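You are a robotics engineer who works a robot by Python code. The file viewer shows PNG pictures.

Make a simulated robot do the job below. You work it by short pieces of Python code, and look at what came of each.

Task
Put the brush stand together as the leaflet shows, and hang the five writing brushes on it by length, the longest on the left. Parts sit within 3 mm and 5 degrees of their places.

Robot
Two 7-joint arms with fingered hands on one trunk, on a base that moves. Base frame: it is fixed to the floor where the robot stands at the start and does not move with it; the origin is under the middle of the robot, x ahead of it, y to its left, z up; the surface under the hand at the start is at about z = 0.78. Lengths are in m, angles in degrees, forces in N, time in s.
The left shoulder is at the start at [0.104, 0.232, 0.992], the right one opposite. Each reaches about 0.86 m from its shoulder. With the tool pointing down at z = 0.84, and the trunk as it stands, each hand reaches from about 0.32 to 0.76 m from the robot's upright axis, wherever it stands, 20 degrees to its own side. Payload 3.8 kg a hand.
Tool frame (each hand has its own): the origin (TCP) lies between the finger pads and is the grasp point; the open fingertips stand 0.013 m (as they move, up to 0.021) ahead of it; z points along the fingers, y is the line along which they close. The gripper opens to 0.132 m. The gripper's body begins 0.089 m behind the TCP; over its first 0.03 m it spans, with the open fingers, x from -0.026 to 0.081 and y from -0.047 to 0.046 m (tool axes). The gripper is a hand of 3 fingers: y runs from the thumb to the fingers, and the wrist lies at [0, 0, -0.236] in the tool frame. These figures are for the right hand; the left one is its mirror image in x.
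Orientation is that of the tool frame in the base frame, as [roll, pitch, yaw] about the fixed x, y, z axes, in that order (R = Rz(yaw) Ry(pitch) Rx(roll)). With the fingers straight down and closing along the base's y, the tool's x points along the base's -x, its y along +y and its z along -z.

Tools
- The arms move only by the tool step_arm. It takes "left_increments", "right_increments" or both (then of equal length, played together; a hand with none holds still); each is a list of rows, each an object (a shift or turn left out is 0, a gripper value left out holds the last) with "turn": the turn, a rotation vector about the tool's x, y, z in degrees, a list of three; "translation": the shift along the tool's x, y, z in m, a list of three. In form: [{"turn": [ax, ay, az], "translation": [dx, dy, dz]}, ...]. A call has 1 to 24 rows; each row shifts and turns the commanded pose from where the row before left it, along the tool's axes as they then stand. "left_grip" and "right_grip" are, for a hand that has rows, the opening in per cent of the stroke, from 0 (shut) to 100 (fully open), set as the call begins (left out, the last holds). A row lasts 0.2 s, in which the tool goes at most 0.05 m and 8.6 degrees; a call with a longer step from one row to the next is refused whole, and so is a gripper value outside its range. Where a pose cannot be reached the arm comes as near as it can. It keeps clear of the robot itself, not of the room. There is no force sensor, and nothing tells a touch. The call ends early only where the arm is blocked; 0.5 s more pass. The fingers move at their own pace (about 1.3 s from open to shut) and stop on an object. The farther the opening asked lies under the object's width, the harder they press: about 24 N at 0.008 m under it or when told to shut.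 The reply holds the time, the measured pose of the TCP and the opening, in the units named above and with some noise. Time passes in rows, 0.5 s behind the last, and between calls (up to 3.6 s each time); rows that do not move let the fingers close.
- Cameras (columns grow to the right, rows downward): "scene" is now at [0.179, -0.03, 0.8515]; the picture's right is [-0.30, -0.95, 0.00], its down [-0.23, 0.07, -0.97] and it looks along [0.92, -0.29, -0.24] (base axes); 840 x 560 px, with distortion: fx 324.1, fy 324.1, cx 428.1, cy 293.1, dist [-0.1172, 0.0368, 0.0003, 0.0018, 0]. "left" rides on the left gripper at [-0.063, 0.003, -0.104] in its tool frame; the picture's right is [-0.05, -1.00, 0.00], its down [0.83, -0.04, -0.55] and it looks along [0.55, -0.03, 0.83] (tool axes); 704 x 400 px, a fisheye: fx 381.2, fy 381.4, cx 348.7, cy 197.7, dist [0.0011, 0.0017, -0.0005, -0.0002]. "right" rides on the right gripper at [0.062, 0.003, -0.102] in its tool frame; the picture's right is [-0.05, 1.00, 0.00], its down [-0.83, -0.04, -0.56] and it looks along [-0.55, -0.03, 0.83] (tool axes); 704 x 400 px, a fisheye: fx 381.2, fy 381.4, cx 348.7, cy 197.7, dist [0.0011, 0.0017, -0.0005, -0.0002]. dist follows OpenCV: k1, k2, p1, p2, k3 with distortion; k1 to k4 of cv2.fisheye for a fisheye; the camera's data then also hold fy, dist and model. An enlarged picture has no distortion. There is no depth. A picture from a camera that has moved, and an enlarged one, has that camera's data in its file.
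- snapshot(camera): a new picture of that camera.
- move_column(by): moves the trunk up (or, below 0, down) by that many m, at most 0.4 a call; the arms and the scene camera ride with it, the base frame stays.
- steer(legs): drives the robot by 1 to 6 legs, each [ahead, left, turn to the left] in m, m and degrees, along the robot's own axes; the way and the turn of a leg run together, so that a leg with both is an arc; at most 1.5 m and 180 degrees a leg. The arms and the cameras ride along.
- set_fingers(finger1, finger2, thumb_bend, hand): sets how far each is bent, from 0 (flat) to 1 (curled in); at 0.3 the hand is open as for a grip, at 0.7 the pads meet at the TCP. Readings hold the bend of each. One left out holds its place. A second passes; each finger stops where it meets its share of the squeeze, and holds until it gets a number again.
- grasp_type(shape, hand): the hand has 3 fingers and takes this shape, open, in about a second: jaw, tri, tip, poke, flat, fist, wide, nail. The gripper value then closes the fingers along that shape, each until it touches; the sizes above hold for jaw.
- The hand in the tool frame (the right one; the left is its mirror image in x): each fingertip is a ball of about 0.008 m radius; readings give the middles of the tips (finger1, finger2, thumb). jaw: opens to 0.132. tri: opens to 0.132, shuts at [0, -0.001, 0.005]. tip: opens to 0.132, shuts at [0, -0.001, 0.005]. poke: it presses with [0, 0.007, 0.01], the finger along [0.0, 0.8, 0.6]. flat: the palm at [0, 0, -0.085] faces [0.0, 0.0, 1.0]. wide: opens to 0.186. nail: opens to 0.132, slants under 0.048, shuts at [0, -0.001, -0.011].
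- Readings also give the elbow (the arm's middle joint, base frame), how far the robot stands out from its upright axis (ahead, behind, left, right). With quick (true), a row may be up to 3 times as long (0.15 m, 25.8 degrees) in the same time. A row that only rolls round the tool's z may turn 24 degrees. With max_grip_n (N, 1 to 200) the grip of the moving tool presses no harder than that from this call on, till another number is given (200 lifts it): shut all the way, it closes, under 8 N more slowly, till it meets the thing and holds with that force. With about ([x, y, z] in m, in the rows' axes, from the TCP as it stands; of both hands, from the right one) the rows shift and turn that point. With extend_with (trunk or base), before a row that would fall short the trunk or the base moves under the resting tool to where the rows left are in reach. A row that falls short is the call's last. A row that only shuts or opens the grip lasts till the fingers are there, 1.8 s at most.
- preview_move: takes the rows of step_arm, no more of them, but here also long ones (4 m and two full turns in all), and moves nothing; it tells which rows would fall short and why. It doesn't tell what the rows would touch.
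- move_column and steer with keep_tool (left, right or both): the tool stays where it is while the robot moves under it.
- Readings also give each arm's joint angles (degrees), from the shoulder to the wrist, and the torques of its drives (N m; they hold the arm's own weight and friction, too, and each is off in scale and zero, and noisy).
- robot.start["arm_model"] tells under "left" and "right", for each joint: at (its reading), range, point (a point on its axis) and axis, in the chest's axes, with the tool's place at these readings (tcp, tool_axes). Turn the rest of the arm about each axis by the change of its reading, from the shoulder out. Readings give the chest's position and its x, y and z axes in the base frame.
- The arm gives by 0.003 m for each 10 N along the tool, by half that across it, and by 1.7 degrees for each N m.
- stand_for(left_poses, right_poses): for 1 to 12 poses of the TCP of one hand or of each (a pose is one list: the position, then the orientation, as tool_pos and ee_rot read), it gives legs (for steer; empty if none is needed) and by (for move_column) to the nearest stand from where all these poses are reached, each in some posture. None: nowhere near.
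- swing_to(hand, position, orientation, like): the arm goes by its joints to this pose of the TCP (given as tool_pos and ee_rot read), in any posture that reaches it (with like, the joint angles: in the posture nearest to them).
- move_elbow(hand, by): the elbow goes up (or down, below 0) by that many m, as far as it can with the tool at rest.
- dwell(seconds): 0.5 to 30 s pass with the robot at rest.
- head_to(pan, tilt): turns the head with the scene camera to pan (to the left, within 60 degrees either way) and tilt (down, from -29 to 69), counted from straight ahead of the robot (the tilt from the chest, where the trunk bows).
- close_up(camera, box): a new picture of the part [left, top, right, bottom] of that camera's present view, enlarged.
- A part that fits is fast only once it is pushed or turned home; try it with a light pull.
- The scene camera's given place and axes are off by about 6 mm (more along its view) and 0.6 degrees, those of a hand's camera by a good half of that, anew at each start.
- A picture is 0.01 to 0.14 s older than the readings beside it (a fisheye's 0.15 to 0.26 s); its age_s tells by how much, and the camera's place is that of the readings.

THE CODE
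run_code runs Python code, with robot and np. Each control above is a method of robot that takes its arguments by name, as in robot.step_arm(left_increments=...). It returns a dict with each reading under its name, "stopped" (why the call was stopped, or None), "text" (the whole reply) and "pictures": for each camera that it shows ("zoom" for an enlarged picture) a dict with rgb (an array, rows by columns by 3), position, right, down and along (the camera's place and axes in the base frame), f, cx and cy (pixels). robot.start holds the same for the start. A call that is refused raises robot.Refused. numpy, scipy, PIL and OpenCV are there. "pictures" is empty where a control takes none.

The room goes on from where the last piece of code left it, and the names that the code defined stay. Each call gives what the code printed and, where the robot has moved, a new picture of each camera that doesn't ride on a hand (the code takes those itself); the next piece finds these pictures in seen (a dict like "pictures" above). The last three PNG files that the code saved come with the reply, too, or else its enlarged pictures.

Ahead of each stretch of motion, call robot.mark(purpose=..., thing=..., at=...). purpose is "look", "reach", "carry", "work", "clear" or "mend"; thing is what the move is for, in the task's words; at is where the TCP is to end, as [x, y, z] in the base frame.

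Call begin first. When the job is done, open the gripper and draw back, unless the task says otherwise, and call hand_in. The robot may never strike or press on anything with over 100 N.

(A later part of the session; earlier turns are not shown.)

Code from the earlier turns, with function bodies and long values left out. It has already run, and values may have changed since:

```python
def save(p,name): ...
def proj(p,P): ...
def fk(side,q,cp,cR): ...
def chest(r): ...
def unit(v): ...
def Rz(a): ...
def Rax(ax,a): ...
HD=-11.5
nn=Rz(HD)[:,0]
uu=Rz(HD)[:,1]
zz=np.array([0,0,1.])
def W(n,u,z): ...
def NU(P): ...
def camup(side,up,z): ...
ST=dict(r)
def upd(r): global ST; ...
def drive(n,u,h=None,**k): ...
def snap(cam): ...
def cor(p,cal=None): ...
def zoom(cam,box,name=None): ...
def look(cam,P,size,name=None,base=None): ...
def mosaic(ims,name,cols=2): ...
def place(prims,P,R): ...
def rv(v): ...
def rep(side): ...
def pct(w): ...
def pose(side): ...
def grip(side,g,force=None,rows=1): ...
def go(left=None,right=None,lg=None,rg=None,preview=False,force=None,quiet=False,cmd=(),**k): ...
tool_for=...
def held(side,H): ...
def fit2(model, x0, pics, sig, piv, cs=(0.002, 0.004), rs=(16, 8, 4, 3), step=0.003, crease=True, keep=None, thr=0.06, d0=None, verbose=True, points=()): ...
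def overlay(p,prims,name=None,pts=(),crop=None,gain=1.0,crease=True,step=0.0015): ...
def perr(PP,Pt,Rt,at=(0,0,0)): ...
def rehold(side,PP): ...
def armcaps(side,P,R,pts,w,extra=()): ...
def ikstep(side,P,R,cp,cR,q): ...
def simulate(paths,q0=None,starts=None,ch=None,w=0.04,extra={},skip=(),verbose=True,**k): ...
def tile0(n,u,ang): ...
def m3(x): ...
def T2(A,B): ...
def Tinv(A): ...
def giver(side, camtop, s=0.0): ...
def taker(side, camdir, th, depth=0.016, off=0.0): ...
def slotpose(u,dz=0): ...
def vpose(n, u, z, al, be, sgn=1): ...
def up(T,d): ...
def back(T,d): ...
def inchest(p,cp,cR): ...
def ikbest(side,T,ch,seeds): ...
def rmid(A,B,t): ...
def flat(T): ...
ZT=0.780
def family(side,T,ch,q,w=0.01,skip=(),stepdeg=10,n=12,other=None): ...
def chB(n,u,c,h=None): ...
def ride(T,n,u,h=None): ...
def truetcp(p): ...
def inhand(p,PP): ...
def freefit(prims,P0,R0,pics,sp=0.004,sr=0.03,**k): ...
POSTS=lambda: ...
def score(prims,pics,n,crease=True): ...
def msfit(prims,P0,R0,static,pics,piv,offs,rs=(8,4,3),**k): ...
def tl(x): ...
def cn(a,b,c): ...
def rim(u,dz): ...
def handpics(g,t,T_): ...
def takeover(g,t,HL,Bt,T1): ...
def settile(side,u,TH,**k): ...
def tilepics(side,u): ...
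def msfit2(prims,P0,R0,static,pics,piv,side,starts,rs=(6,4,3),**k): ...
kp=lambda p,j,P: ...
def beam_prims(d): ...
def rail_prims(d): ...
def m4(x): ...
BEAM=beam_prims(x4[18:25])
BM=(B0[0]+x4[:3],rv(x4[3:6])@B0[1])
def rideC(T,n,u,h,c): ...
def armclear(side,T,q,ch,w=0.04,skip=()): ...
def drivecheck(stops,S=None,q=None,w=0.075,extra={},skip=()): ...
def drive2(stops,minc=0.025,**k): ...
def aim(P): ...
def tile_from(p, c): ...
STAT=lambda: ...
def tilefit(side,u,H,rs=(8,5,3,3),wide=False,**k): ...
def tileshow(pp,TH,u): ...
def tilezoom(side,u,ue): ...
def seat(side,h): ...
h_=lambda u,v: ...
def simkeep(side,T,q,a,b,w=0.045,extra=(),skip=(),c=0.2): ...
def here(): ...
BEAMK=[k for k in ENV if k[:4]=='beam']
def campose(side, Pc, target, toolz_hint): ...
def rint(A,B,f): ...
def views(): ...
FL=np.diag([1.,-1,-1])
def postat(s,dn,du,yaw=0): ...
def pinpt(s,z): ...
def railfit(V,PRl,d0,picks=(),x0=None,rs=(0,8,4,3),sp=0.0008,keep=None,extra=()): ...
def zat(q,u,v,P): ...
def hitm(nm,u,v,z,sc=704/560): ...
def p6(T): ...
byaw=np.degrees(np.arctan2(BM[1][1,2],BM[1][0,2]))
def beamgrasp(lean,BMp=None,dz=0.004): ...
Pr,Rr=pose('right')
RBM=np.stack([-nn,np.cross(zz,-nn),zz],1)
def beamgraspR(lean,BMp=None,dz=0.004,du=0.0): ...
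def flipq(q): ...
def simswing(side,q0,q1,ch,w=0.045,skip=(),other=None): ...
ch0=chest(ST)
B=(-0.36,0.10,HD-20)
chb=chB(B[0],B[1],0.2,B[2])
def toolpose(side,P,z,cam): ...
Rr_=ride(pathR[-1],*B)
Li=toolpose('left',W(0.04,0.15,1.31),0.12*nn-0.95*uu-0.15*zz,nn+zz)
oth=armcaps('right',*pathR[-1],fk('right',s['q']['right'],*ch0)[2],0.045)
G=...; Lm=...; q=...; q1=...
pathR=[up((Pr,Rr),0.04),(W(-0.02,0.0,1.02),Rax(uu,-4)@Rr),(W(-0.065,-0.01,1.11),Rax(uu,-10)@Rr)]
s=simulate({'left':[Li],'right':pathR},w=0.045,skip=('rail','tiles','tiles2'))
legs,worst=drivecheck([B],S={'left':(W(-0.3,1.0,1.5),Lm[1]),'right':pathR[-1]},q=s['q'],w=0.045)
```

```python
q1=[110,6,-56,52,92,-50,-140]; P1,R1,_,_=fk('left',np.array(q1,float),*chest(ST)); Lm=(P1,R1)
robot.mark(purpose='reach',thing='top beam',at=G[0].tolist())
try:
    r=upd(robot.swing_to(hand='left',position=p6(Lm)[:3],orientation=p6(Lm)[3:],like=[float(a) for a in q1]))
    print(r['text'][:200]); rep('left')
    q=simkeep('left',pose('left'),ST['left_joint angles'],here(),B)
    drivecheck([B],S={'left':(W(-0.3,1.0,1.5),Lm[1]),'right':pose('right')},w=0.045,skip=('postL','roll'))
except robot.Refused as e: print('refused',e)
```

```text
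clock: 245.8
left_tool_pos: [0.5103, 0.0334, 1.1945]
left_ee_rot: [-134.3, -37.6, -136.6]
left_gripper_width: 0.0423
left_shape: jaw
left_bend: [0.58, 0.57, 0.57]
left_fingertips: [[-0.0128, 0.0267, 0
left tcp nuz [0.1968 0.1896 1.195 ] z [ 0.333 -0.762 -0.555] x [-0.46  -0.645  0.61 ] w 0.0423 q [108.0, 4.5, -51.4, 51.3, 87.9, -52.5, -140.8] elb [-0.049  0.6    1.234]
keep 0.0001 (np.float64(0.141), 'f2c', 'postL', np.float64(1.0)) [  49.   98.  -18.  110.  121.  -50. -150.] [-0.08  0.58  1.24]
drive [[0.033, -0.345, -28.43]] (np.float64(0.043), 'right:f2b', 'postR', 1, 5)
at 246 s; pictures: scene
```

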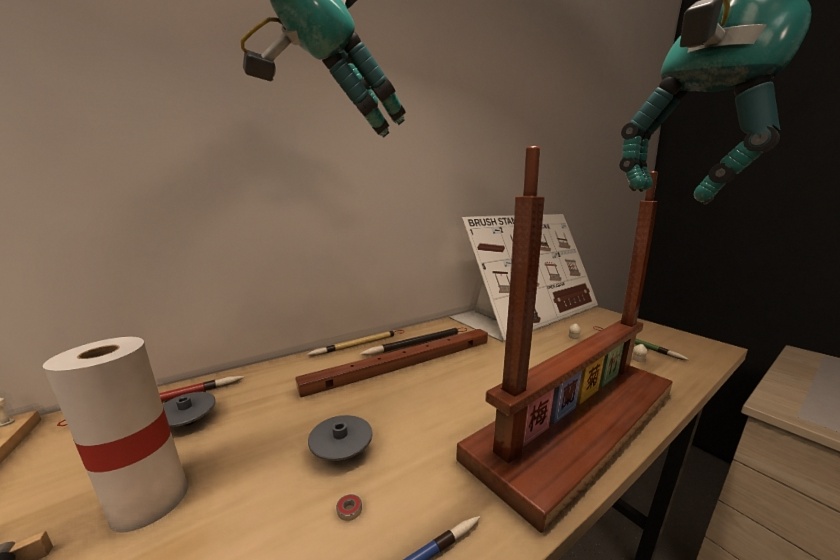

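```python
r=drive(*B,keep_tool='left')
rep('right'); rep('left')
upd(robot.head_to(pan=22.0,tilt=18.0))
S46=snap('scene')
Zb=[look('scene',BM[0]+BM[1][:,1]*s_*0.14,0.16,base=S46) for s_ in (1,-1)]
mosaic([overlay(z,place(BEAM,*BM),gain=1.5) for z in Zb],'m.png',2)
```

```text
base [-0.3614  0.0967] -31.1
right tcp nuz [-0.3165 -0.4366  1.1085] z [ 0.166 -0.086 -0.982] x [0.48  0.877 0.004] w 0.0449 q [74.2, 145.9, -63.6, 128.0, 120.8, -74.6, 12.7] elb [-0.634 -0.308  1.35 ]
left tcp nuz [0.1956 0.19   1.195 ] z [ 0.334 -0.76  -0.557] x [-0.463 -0.647  0.606] w 0.0423 q [52.0, 99.3, -23.6, 110.4, 122.7, -48.2, -151.6] elb [-0.079  0.582  1.253]
at 255 s; pictures: scene, m.png
```

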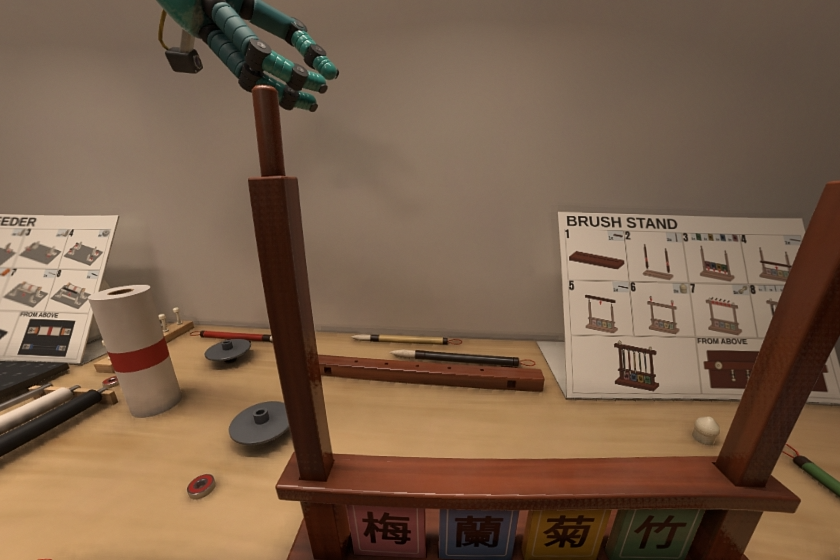

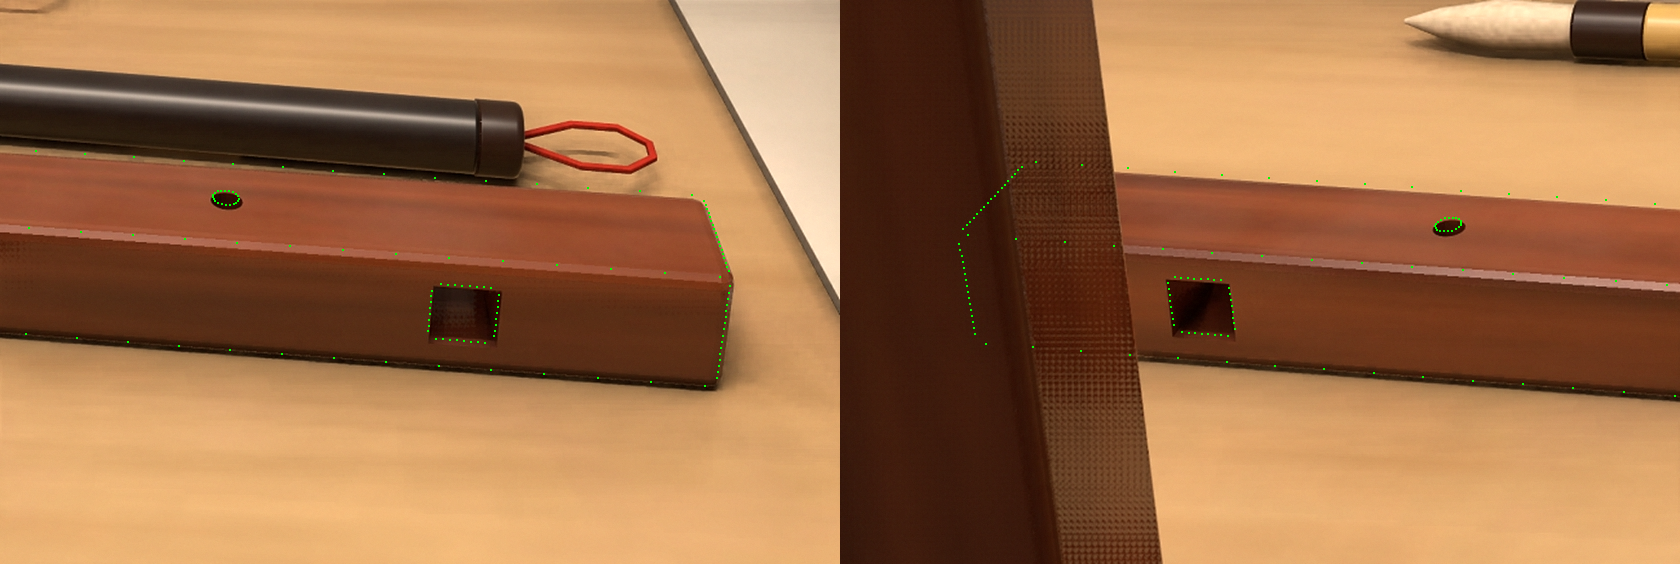

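```python
z1=zoom('scene',[572,275,762,400])
G=beamgrasp(15)
path=[back(G,0.14),back(G,0.04)]
s2=simulate({'left':path+[G]},w=0.045,skip=BEAMK)
if s2['err']<0.001 and s2['env'][0]>0.04:
    e=go(left=path)
    L47=snap('left'); Zh=zoom('left',[220,60,480,320])
    mosaic([overlay(z1,[],gain=1.3),overlay(L47,place(BEAM,*BM)),overlay(Zh,place(BEAM,*BM))],'m.png',2)
```

```text
n 12 ikerr 0.0001 env (np.float64(0.099), 'left', 'upper', 'postL', 11) self (np.float64(0.353), 'upper', 'upper', 7) margin {'left': (24, 7)} {'left': ([71.0, 39.0, -61.0, 47.0, 89.0, -71.0, -148.0], [0.06, 0.33, 1.09])}
left tcp nuz [0.2944 0.1111 0.8357] z [-0.023 -0.259 -0.966] x [-0.094 -0.961  0.26 ] w 0.0423 q [72.4, 43.3, -59.3, 52.5, 89.0, -74.5, -146.2] elb [0.062 0.341 1.106]
   err mm [ 2.3  1.8 -0.4] deg [-0.08 -0.13  0.05] tq [17.09, 7.36, 4.97, 1.44, 0.11, 0.19, 0.05] t 257.7
at 258 s; pictures: scene, m.png
```

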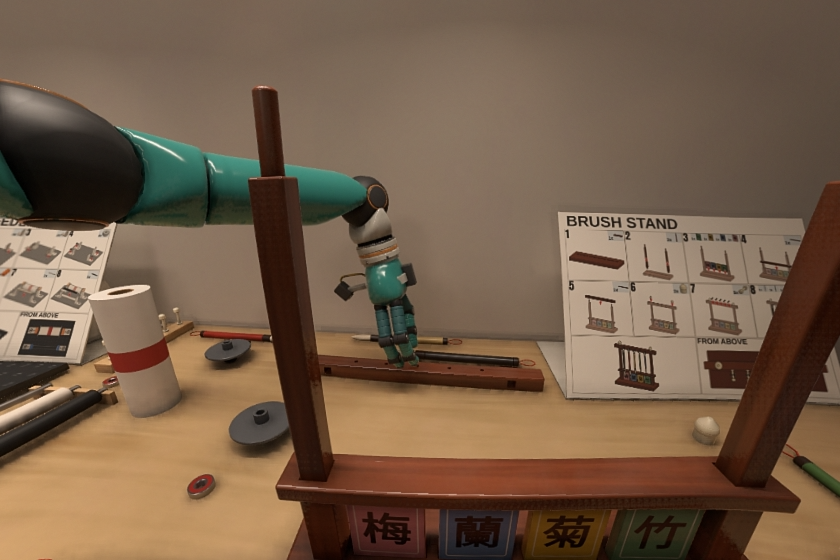

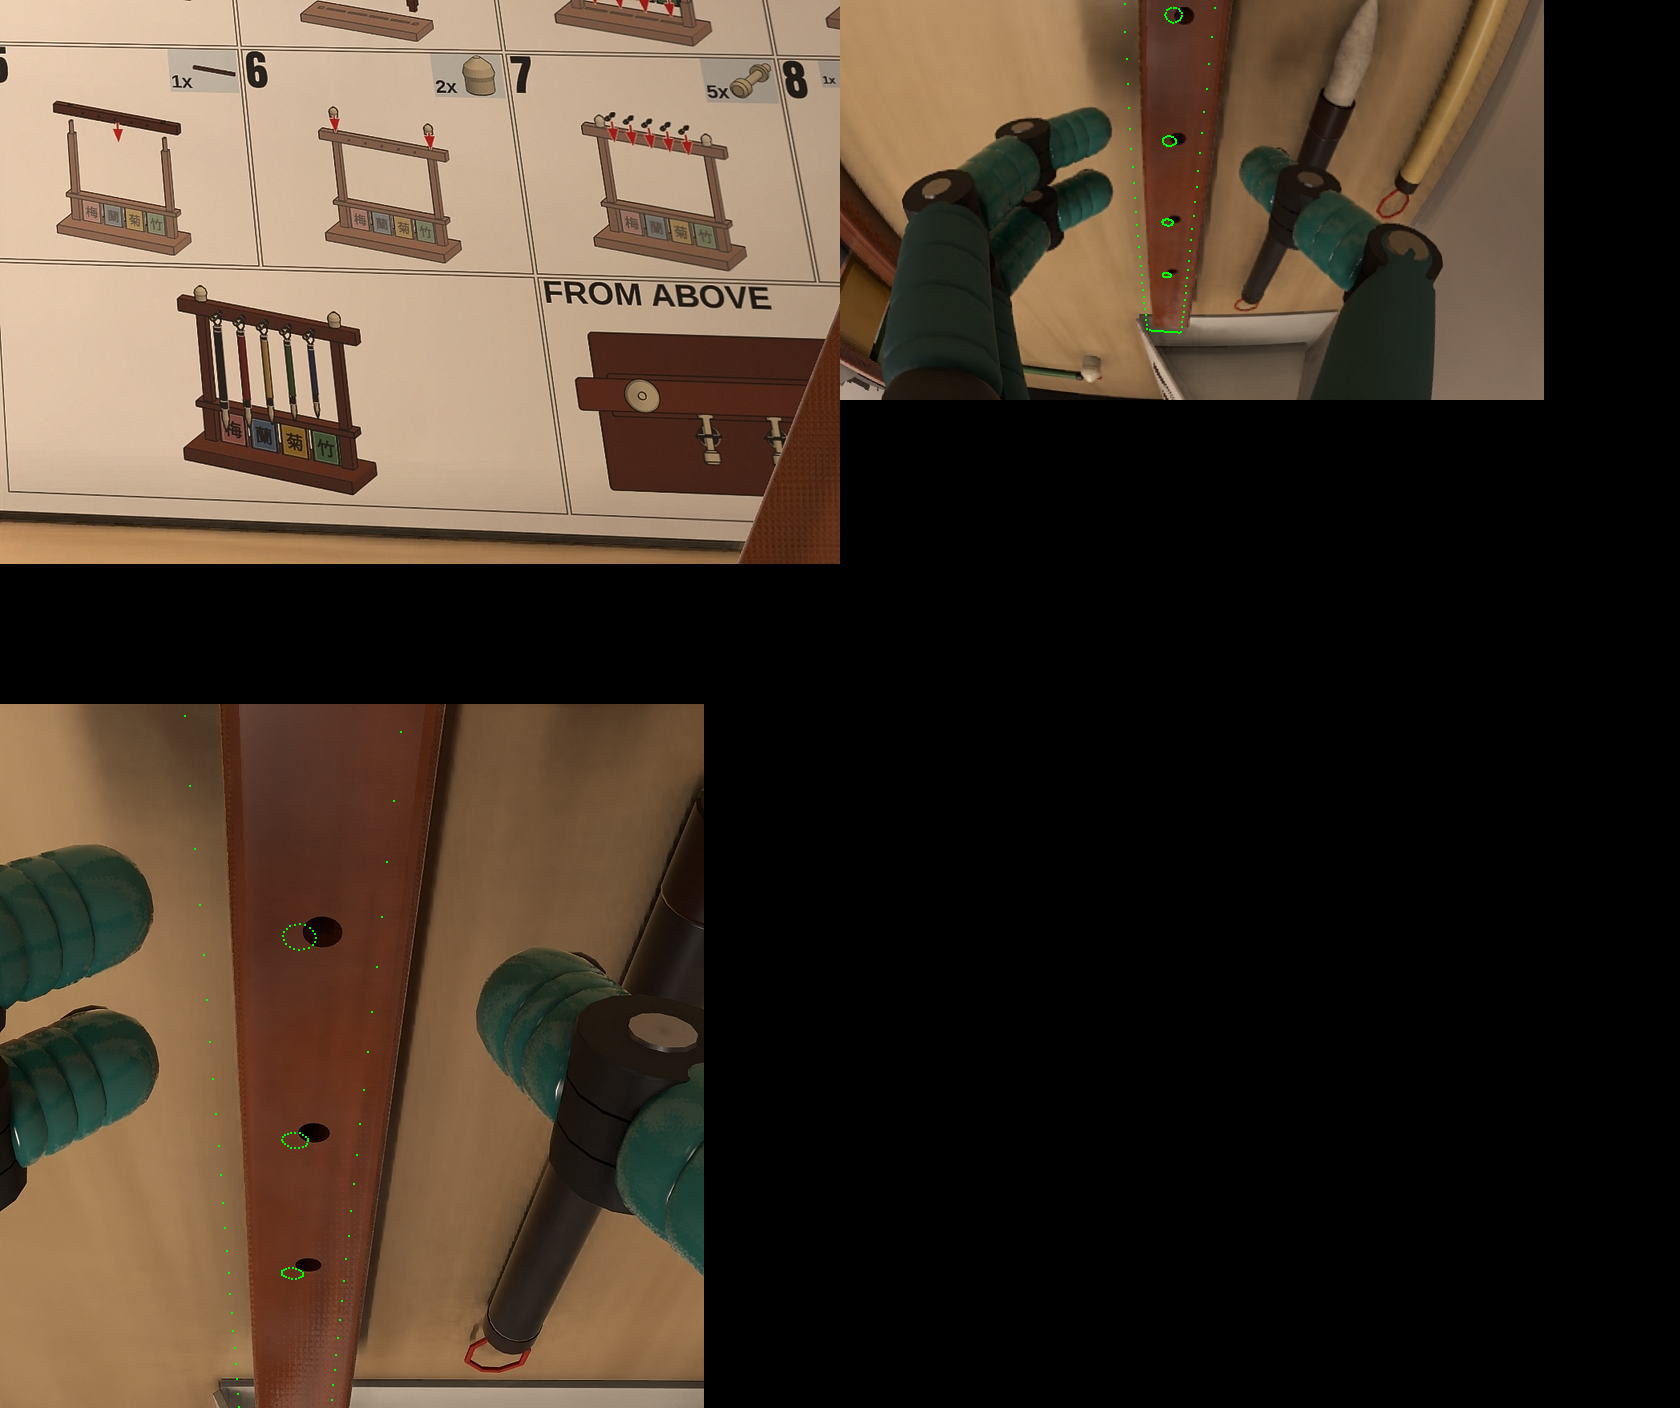

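```python
RX=np.array([[0.,0,1],[0,-1,0],[1,0,0]])
def beamprims(hx=0.0125,hzz=0.014,pz=0.0,r=0.003,pitch=0.052,hs=0.0064):
    return [('box',(0,0,0),np.eye(3),(hx,0.1995,hzz))]+[('rect',(0,s_*0.15,t*hzz),np.eye(3) if t>0 else FL,(hs,hs,0)) for s_ in(1,-1) for t in(1,-1)]+[('circ',(hx,k*pitch,pz),RX,(r,r,0)) for k in(-2,-1,0,1,2)]
R0b=np.stack([zz,np.cross(Rz(byaw-HD)@nn,zz),Rz(byaw-HD)@nn],1)
P0b=np.r_[BM[0][:2],ZT+0.0125]+nn*0.0045
Zh2=zoom('left',[250,0,430,180]); Zh3=zoom('left',[260,200,410,350])
mdl=lambda x: place(beamprims(pz=x[4],r=x[5],hzz=x[6],pitch=x[7]),P0b+x[:3],Rz(np.degrees(x[3]))@R0b)
x=fit2(mdl,np.array([0,0,0,0,0,0.003,0.014,0.052]),[Zh2,Zh3,Zh],[0.003,0.003,0.001,0.01,0.001,0.0005,0.0005,0.0003],P0b,cs=(1e-5,1e-5),rs=(14,8,4,3),crease=False)
print((x*1e3).round(2)); BML=(P0b+x[:3],Rz(np.degrees(x[3]))@R0b); print(NU(BML[0]),np.degrees(x[3]))
z7=zoom('scene',[690,284,755,338])
mosaic([overlay(z,mdl(x),gain=1.3) for z in (Zh2,Zh3)]+[overlay(z7,[],gain=1.3)],'m.png',2)
```

```text
fit n [56, 79, 105] rms 0.42 {'left0': [0.0, 0.0, 0.0]}
[-0.64 -2.62 -2.44  1.51 -0.11  3.14 14.74 52.61]
[0.2955 0.096  0.7901] 0.0867399873355038
at 258 s; pictures: m.png
```

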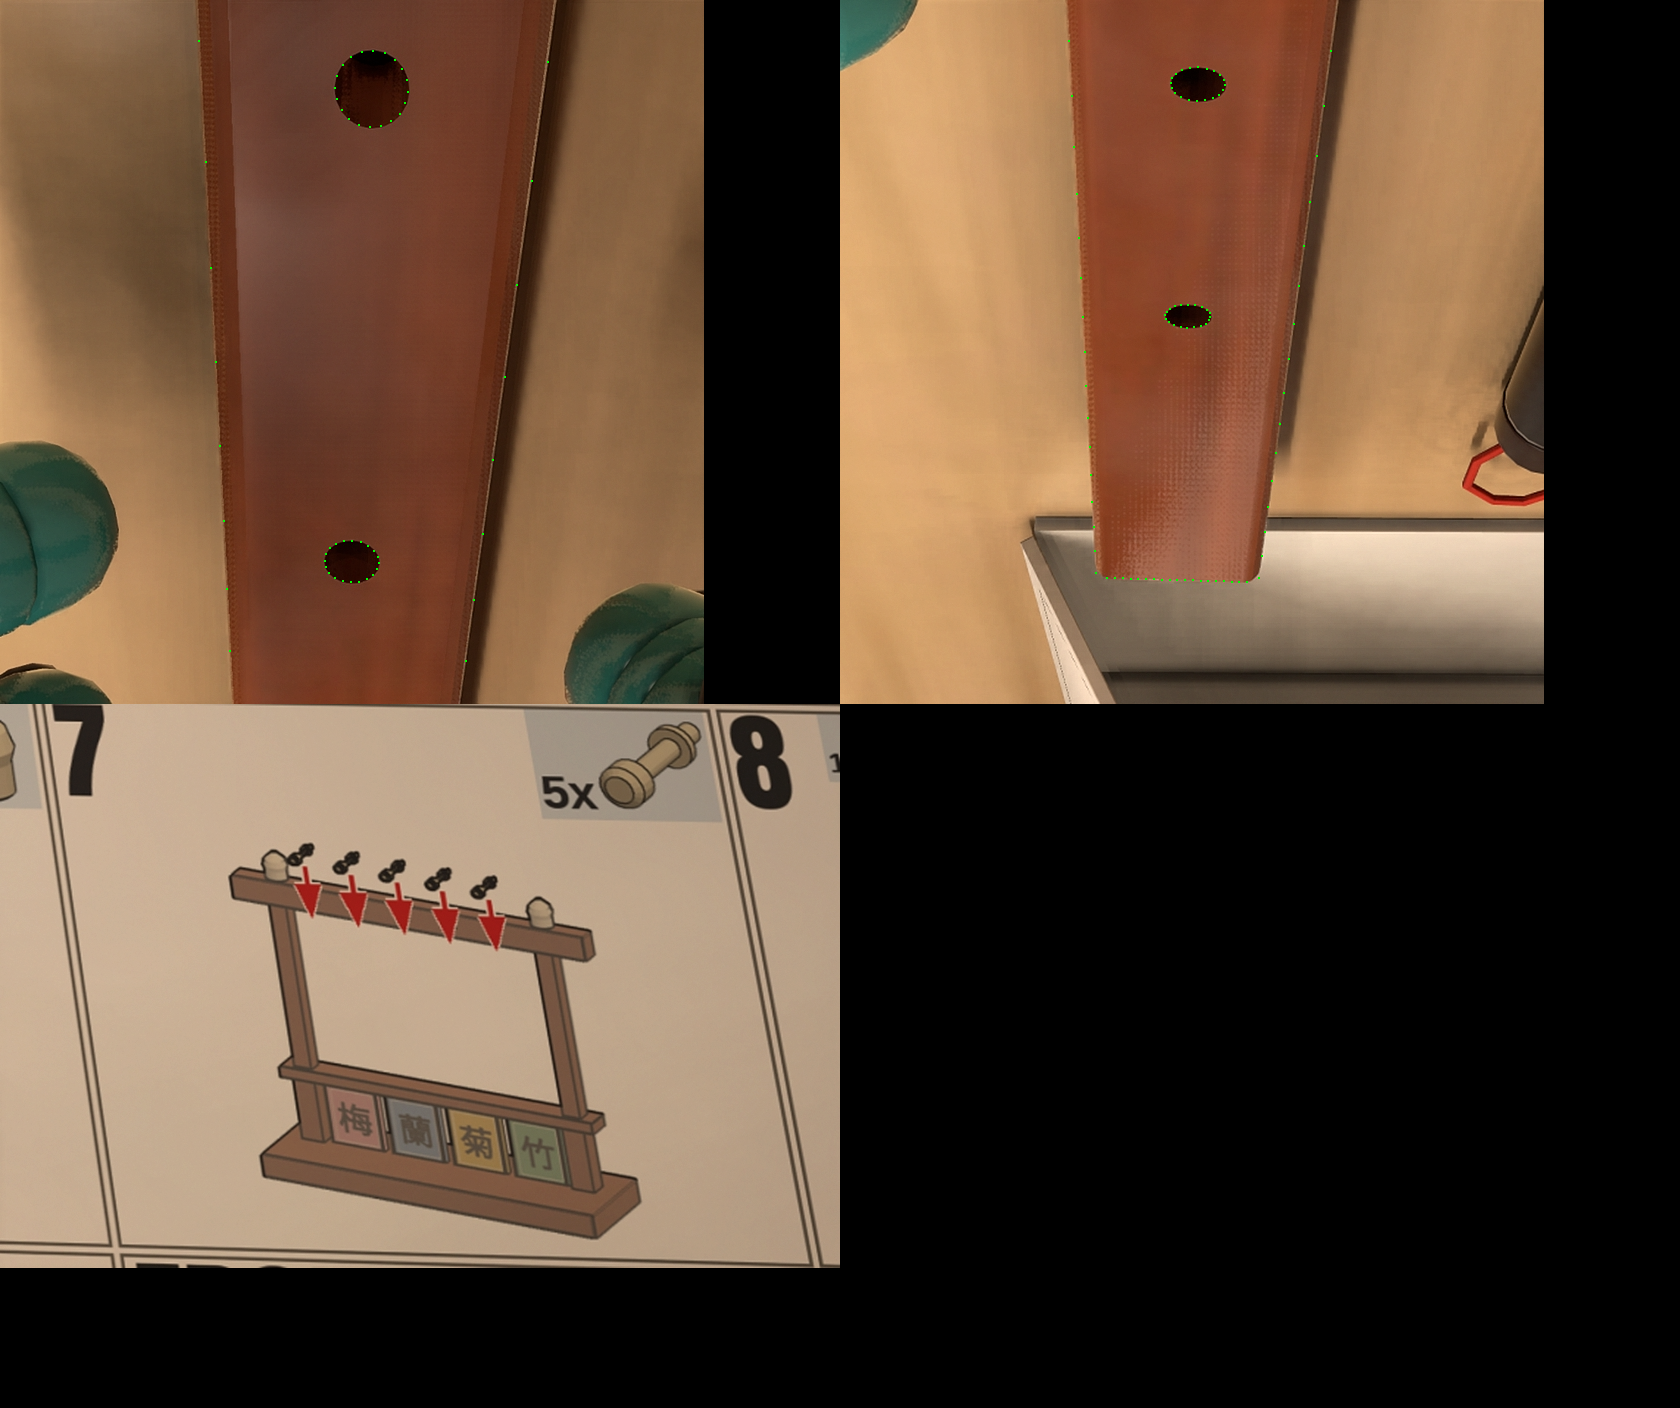

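```python
BEAM=beamprims(hx=0.012,hzz=0.0149,r=0.0031)
BML=(W(0.2952,0.0975,0.792),R0b)
G=beamgrasp(15,BMp=BML)
e=go(left=[back(G,0.012),G],v=0.02)
if e<0.004:
    grip('left',pct(0.016),force=30); rep('left')
Za=zoom('left',[250,20,450,220]); Zb_=zoom('left',[270,230,420,380])
PB=freefit(BEAM,*BML,[Za,Zb_],sp=[0.003,0.003,0.001],sr=0.01,cs=(1e-5,1e-5),rs=(24,12,6,3),crease=False)
print(NU(PB[0]),perr(PB,*BML)); Hb=rehold('left',PB); print(Hb[0])
mosaic([overlay(z,place(BEAM,*PB),gain=1.3) for z in (Za,Zb_)],'m.png',2)
```

```text
left tcp nuz [0.2942 0.0977 0.7985] z [-0.025 -0.257 -0.966] x [-0.094 -0.961  0.259] w 0.0425 q [71.3, 37.9, -59.6, 45.1, 87.7, -71.5, -149.6] elb [0.057 0.321 1.09 ]
   err mm [-1.1 -0.1  1.1] deg [ 0.01 -0.03 -0.03] tq [17.17, 5.45, 3.78, 1.23, 0.16, 0.07, 0.02] t 259.0
left width 0.0295 [[-0.0114, 0.0204, 0.004], [0.0117, 0.021, 0.004], [0.0001, -0.0198, 0.003]] [0.63, 0.62, 0.62]
left tcp nuz [0.295  0.0965 0.7974] z [-0.028 -0.256 -0.966] x [-0.093 -0.962  0.257] w 0.0295 q [71.4, 37.6, -59.6, 44.5, 87.8, -71.7, -149.9] elb [0.056 0.318 1.087]
fit n [19, 55] rms 0.73 {'left0': [-0.0, 0.0, -0.0]}
part off (n,u,z) mm [ 0.94 -0.72  0.18] deg [-0.7   0.13  0.35]
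[0.2961 0.0968 0.7922] (array([ 0.0009, -0.0007,  0.0002]), array([-0.7025,  0.1298,  0.3455]))
[-0.0017 -0.0012  0.0049]
at 260 s; pictures: scene, m.png
```

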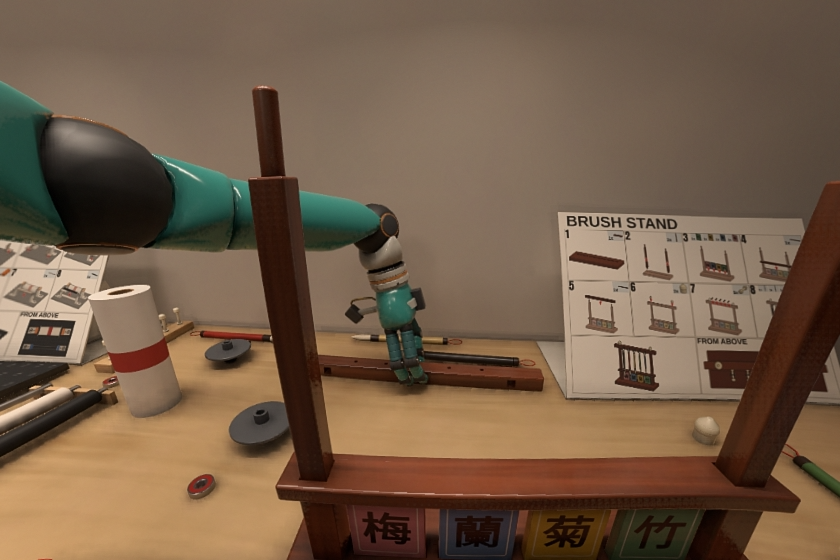

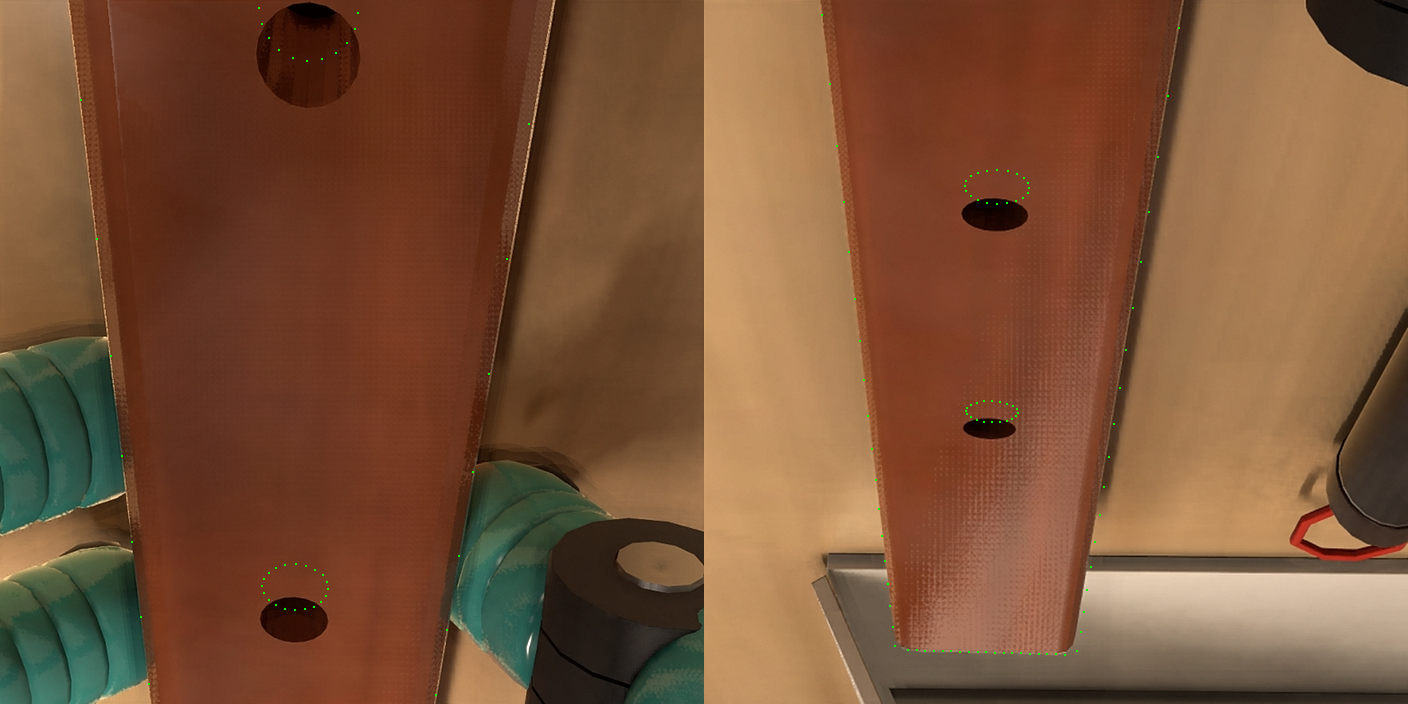

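```python
M=(-0.64,0.0,HD-20); hb=here()
Tm=tool_for(W(0,0,1.105),RBM,Hb)
BX={'left':[('beam',tuple(Hb[0]+Hb[1][:,1]*0.185),tuple(Hb[0]-Hb[1][:,1]*0.185),0.018)]}
Tr_M=tool_for(W(0.0,0.0,1.195),Rax(uu,22)@RBM,Hb)
D=Rz(hb[2]-M[2]); Tride=(W(hb[0],hb[1],0)+D@(Tr_M[0]-W(M[0],M[1],0)),D@Tr_M[1])
Gn=pose('left')
path=[up(Gn,0.06),(W(0.285,0.10,1.06),rint(Gn[1],Tride[1],0.35)),Tride]
s3=simulate({'left':path},w=0.03,skip=BEAMK,extra=BX)
legs,worst=drivecheck([M],S={'left':Tride,'right':pose('right')},q=s3['q'],w=0.04,extra=BX,skip=BEAMK)
st={k:ride(v,*M) for k,v in s3['starts'].items()}
s4=simulate({'left':[up(Tm,0.05),Tm]},q0=s3['q'],starts=st,ch=chB(M[0],M[1],0.2,M[2]),w=0.03,skip=BEAMK)
go(left=path,preview=True)
```

```text
n 14 ikerr 0.0001 env (np.float64(0.031), 'left', 'beam', 'leaf0', 0) self (np.float64(0.352), 'upper', 'upper', 13) margin {'left': (24, 4)} {'left': ([88.0, 70.0, -58.0, 120.0, 36.0, -80.0, -97.0], [0.04, 0.45, 1.24])}
drive [[-0.229, -0.186, 0.07]] (np.float64(0.038), 'left:beam', 'postL', 1, 29)
n 6 ikerr 0.0 env (np.float64(0.078), 'left', 'cam', 'postL', 4) self (np.float64(0.352), 'upper', 'upper', 0) margin {'left': (18, 4)} {'left': ([71.0, 65.0, -70.0, 124.0, -13.0, -80.0, -83.0], [-0.24, 0.35, 1.15])}
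14 rows every row is in reach
left fingertips at the last pose, as now bent (base frame): [[0.567, -0.062, 1.174], [0.558, -0.084, 1.176], [0.577, -0.075, 1.213]]
at 260 s; pictures: scene
```

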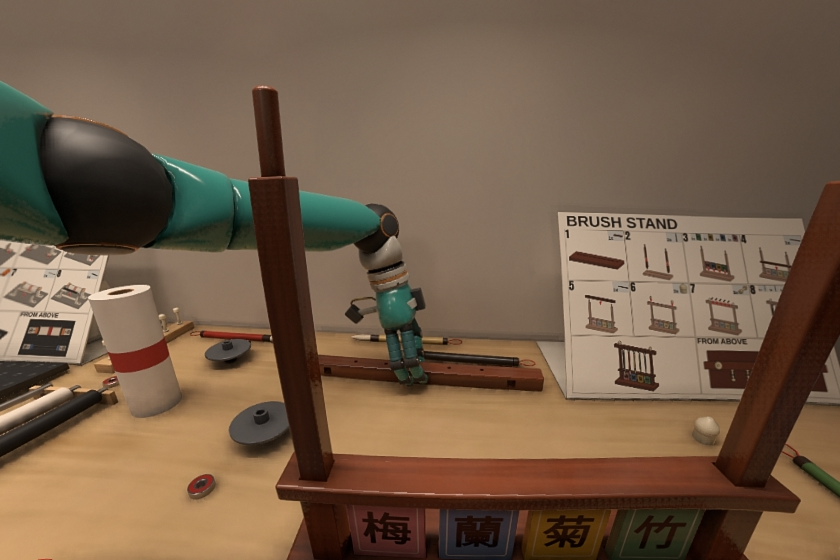

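```python
robot.mark(purpose='carry',thing='top beam',at=Tm[0].tolist())
e=go(left=path)
L48=snap('left')
save(L48,'l.png')
```

```text
left tcp nuz [0.2718 0.0947 1.196 ] z [ 0.897 -0.248 -0.366] x [-0.233 -0.969  0.088] w 0.0268 q [87.3, 69.8, -57.1, 120.6, 36.0, -80.2, -97.1] elb [0.041 0.448 1.233]
   err mm [-1.6 -0.7  0.1] deg [-0.06 -0.   -0.11] tq [15.17, 4.74, 7.8, -0.81, -1.34, 0.22, 0.02] t 263.2
at 263 s; pictures: scene, l.png
```

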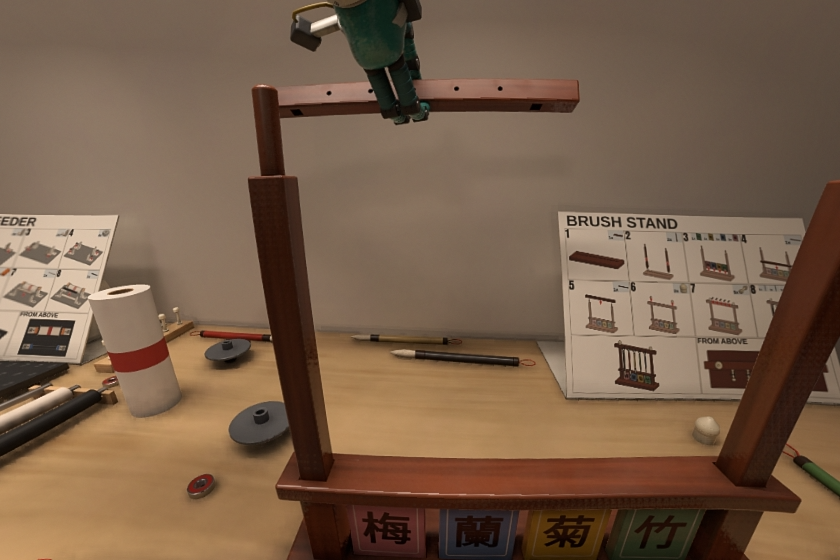

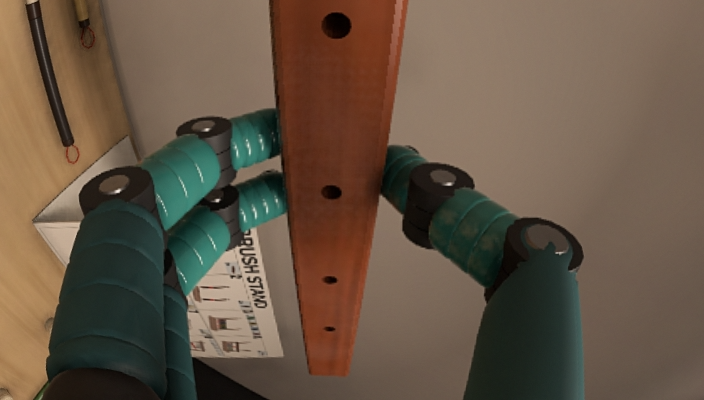

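```python
import cv2
def blob(p,uv,rad,frac=0.6,ret=False):
    g=np.asarray(p['rgb']).astype(float)[...,0]; g=cv2.GaussianBlur(g,(0,0),1.2); H,Wd=g.shape
    u,v=uv; x0,x1,y0,y1=int(max(0,u-rad)),int(min(Wd,u+rad)),int(max(0,v-rad)),int(min(H,v+rad))
    if x1-x0<5 or y1-y0<5: return None
    sub=g[y0:y1,x0:x1]; med=np.median(sub); m=(sub<frac*med).astype(np.uint8)
    n,lab,st_,cen=cv2.connectedComponentsWithStats(m); best=None
    for i in range(1,n):
        x,y,w,h,a=st_[i]
        if a<20 or x==0 or y==0 or x+w==m.shape[1] or y+h==m.shape[0]: continue
        if best is None or a>st_[best][4]: best=i
    if best is None: return None
    cnt=max(cv2.findContours((lab==best).astype(np.uint8),cv2.RETR_EXTERNAL,cv2.CHAIN_APPROX_NONE)[0],key=len)
    (cx,cy),ax,ang=cv2.fitEllipse(cv2.convexHull(cnt)) if len(cv2.convexHull(cnt))>=5 else (cen[best],(0,0),0)
    Mm=cv2.moments(cv2.convexHull(cnt)); cx,cy=Mm['m10']/Mm['m00'],Mm['m01']/Mm['m00']
    return np.array([cx+x0,cy+y0])
def beampts(pics,PB,ks=(-2,-1,0,1,2),rad=0.009):
    out=[]
    for p in pics:
        q=cor(p); H,Wd=p['rgb'].shape[:2]
        for k in ks:
            loc=np.array([0.012,k*0.052,0]); X=PB[0]+PB[1]@loc; uv=proj(q,[X])[0]
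            if not(0<uv[0]<Wd and 0<uv[1]<H): continue
            c=blob(p,uv,rad*p['f']/np.linalg.norm(X-q['position']))
            if c is not None: out.append((p,c[0],c[1],loc))
    return out
def beamfit(pics,PB,static=(),cs=(1e-5,1e-5),rs=(0,10,5,3),sp=0.004,sr=0.05,wt=4,ks=(-2,-1,0,1,2),d0=None,extra=(),keep=None):
    bp=beampts(pics,PB,ks); pts=[]
    for p,u,v,loc in bp: pts+=[(p,u,v,(lambda x,loc=loc: PB[0]+x[:3]+rv(x[3:6])@PB[1]@loc))]*wt
    pts+=list(extra)
    x=fit2(lambda x: place(BEAM,PB[0]+x[:3],rv(x[3:6])@PB[1])+list(static),np.zeros(6),pics,[sp]*3+[sr]*3,PB[0],cs=cs,rs=rs,crease=False,points=pts,d0=d0,keep=keep)
    print('holes',len(bp),[np.round(proj(p['_q'],f(x))[0]-[u,v],1).tolist() for p,u,v,f in pts[::wt]])
    return PB[0]+x[:3],rv(x[3:6])@PB[1]
PB0=held('left',Hb); PB0=(PB0[0]-uu*0.003,PB0[1])
bs=snap('scene')
Vh=[zoom('left',[250,0,450,220]),zoom('left',[260,230,420,390])]
Vs=[look('scene',PB0[0]+uu*s_*0.135,0.15,base=bs) for s_ in(1,-1)]
PB=beamfit(Vh+Vs,PB0,cs=(0.002,0.003)); perr(PB,*PB0)
mosaic([overlay(z,place(BEAM,*PB),gain=1.3) for z in Vh+Vs],'m.png',2)
```

```text
fit n [41, 59, 53, 31] rms 0.73 {'left0': [1.3, -0.7, -0.2], 'scene1': [-1.0, 0.4, 0.2]}
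holes 4 [[-0.5, 0.7], [-0.5, 0.5], [-0.6, 0.3], [-1.0, -0.1]]
part off (n,u,z) mm [-1.16  1.29 -0.03] deg [-0.1   3.25 -0.04]
at 263 s; pictures: m.png
```

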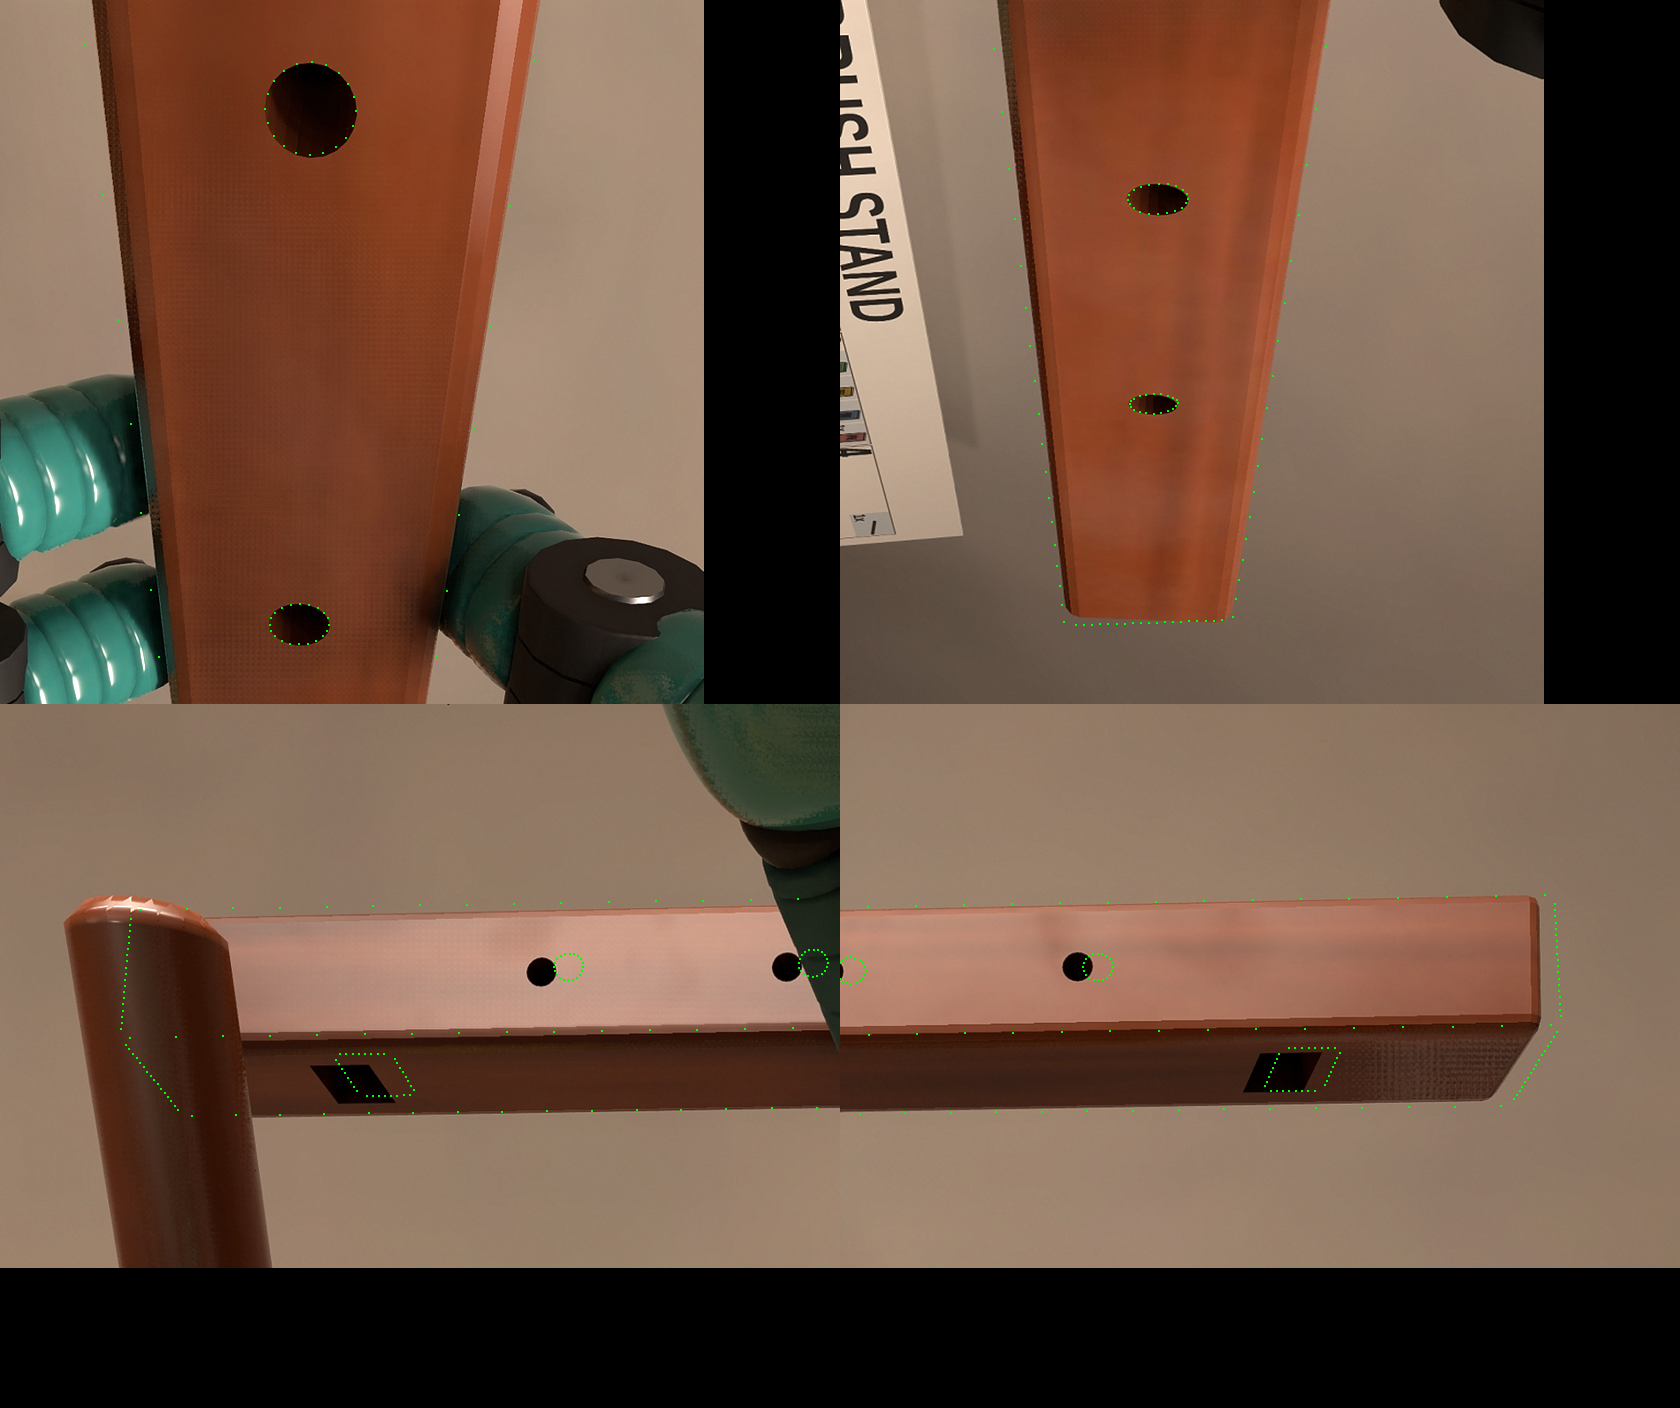

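```python
Hb=rehold('left',PB)
legs,worst=drivecheck([M],w=0.04,extra=BX,skip=BEAMK)
if worst[0]>0.025:
    drive(*M); rep('left')
    upd(robot.head_to(pan=22.0,tilt=4.0))
    PB0=held('left',Hb); print(NU(PB0[0]))
    bs=snap('scene')
    Vs=[look('scene',W(0,s_*0.14,1.15),0.2,base=bs) for s_ in(1,-1)]
    L49=snap('left')
    mosaic([overlay(z,place(BEAM,*PB0)+POSTS(),gain=1.3) for z in Vs+[L49]],'m.png',2)
```

```text
drive [[-0.229, -0.186, 0.07]] (np.float64(0.038), 'left:beam', 'postL', 1, 29)
base [-0.6353  0.0031] -31.1
left tcp nuz [-0.0042 -0.0028  1.1961] z [ 0.897 -0.247 -0.367] x [-0.23  -0.969  0.091] w 0.0268 q [87.3, 69.7, -57.0, 120.5, 36.1, -80.2, -97.2] elb [-0.235  0.354  1.232]
[ 0.0002 -0.0039  1.1946]
at 267 s; pictures: scene, m.png
```

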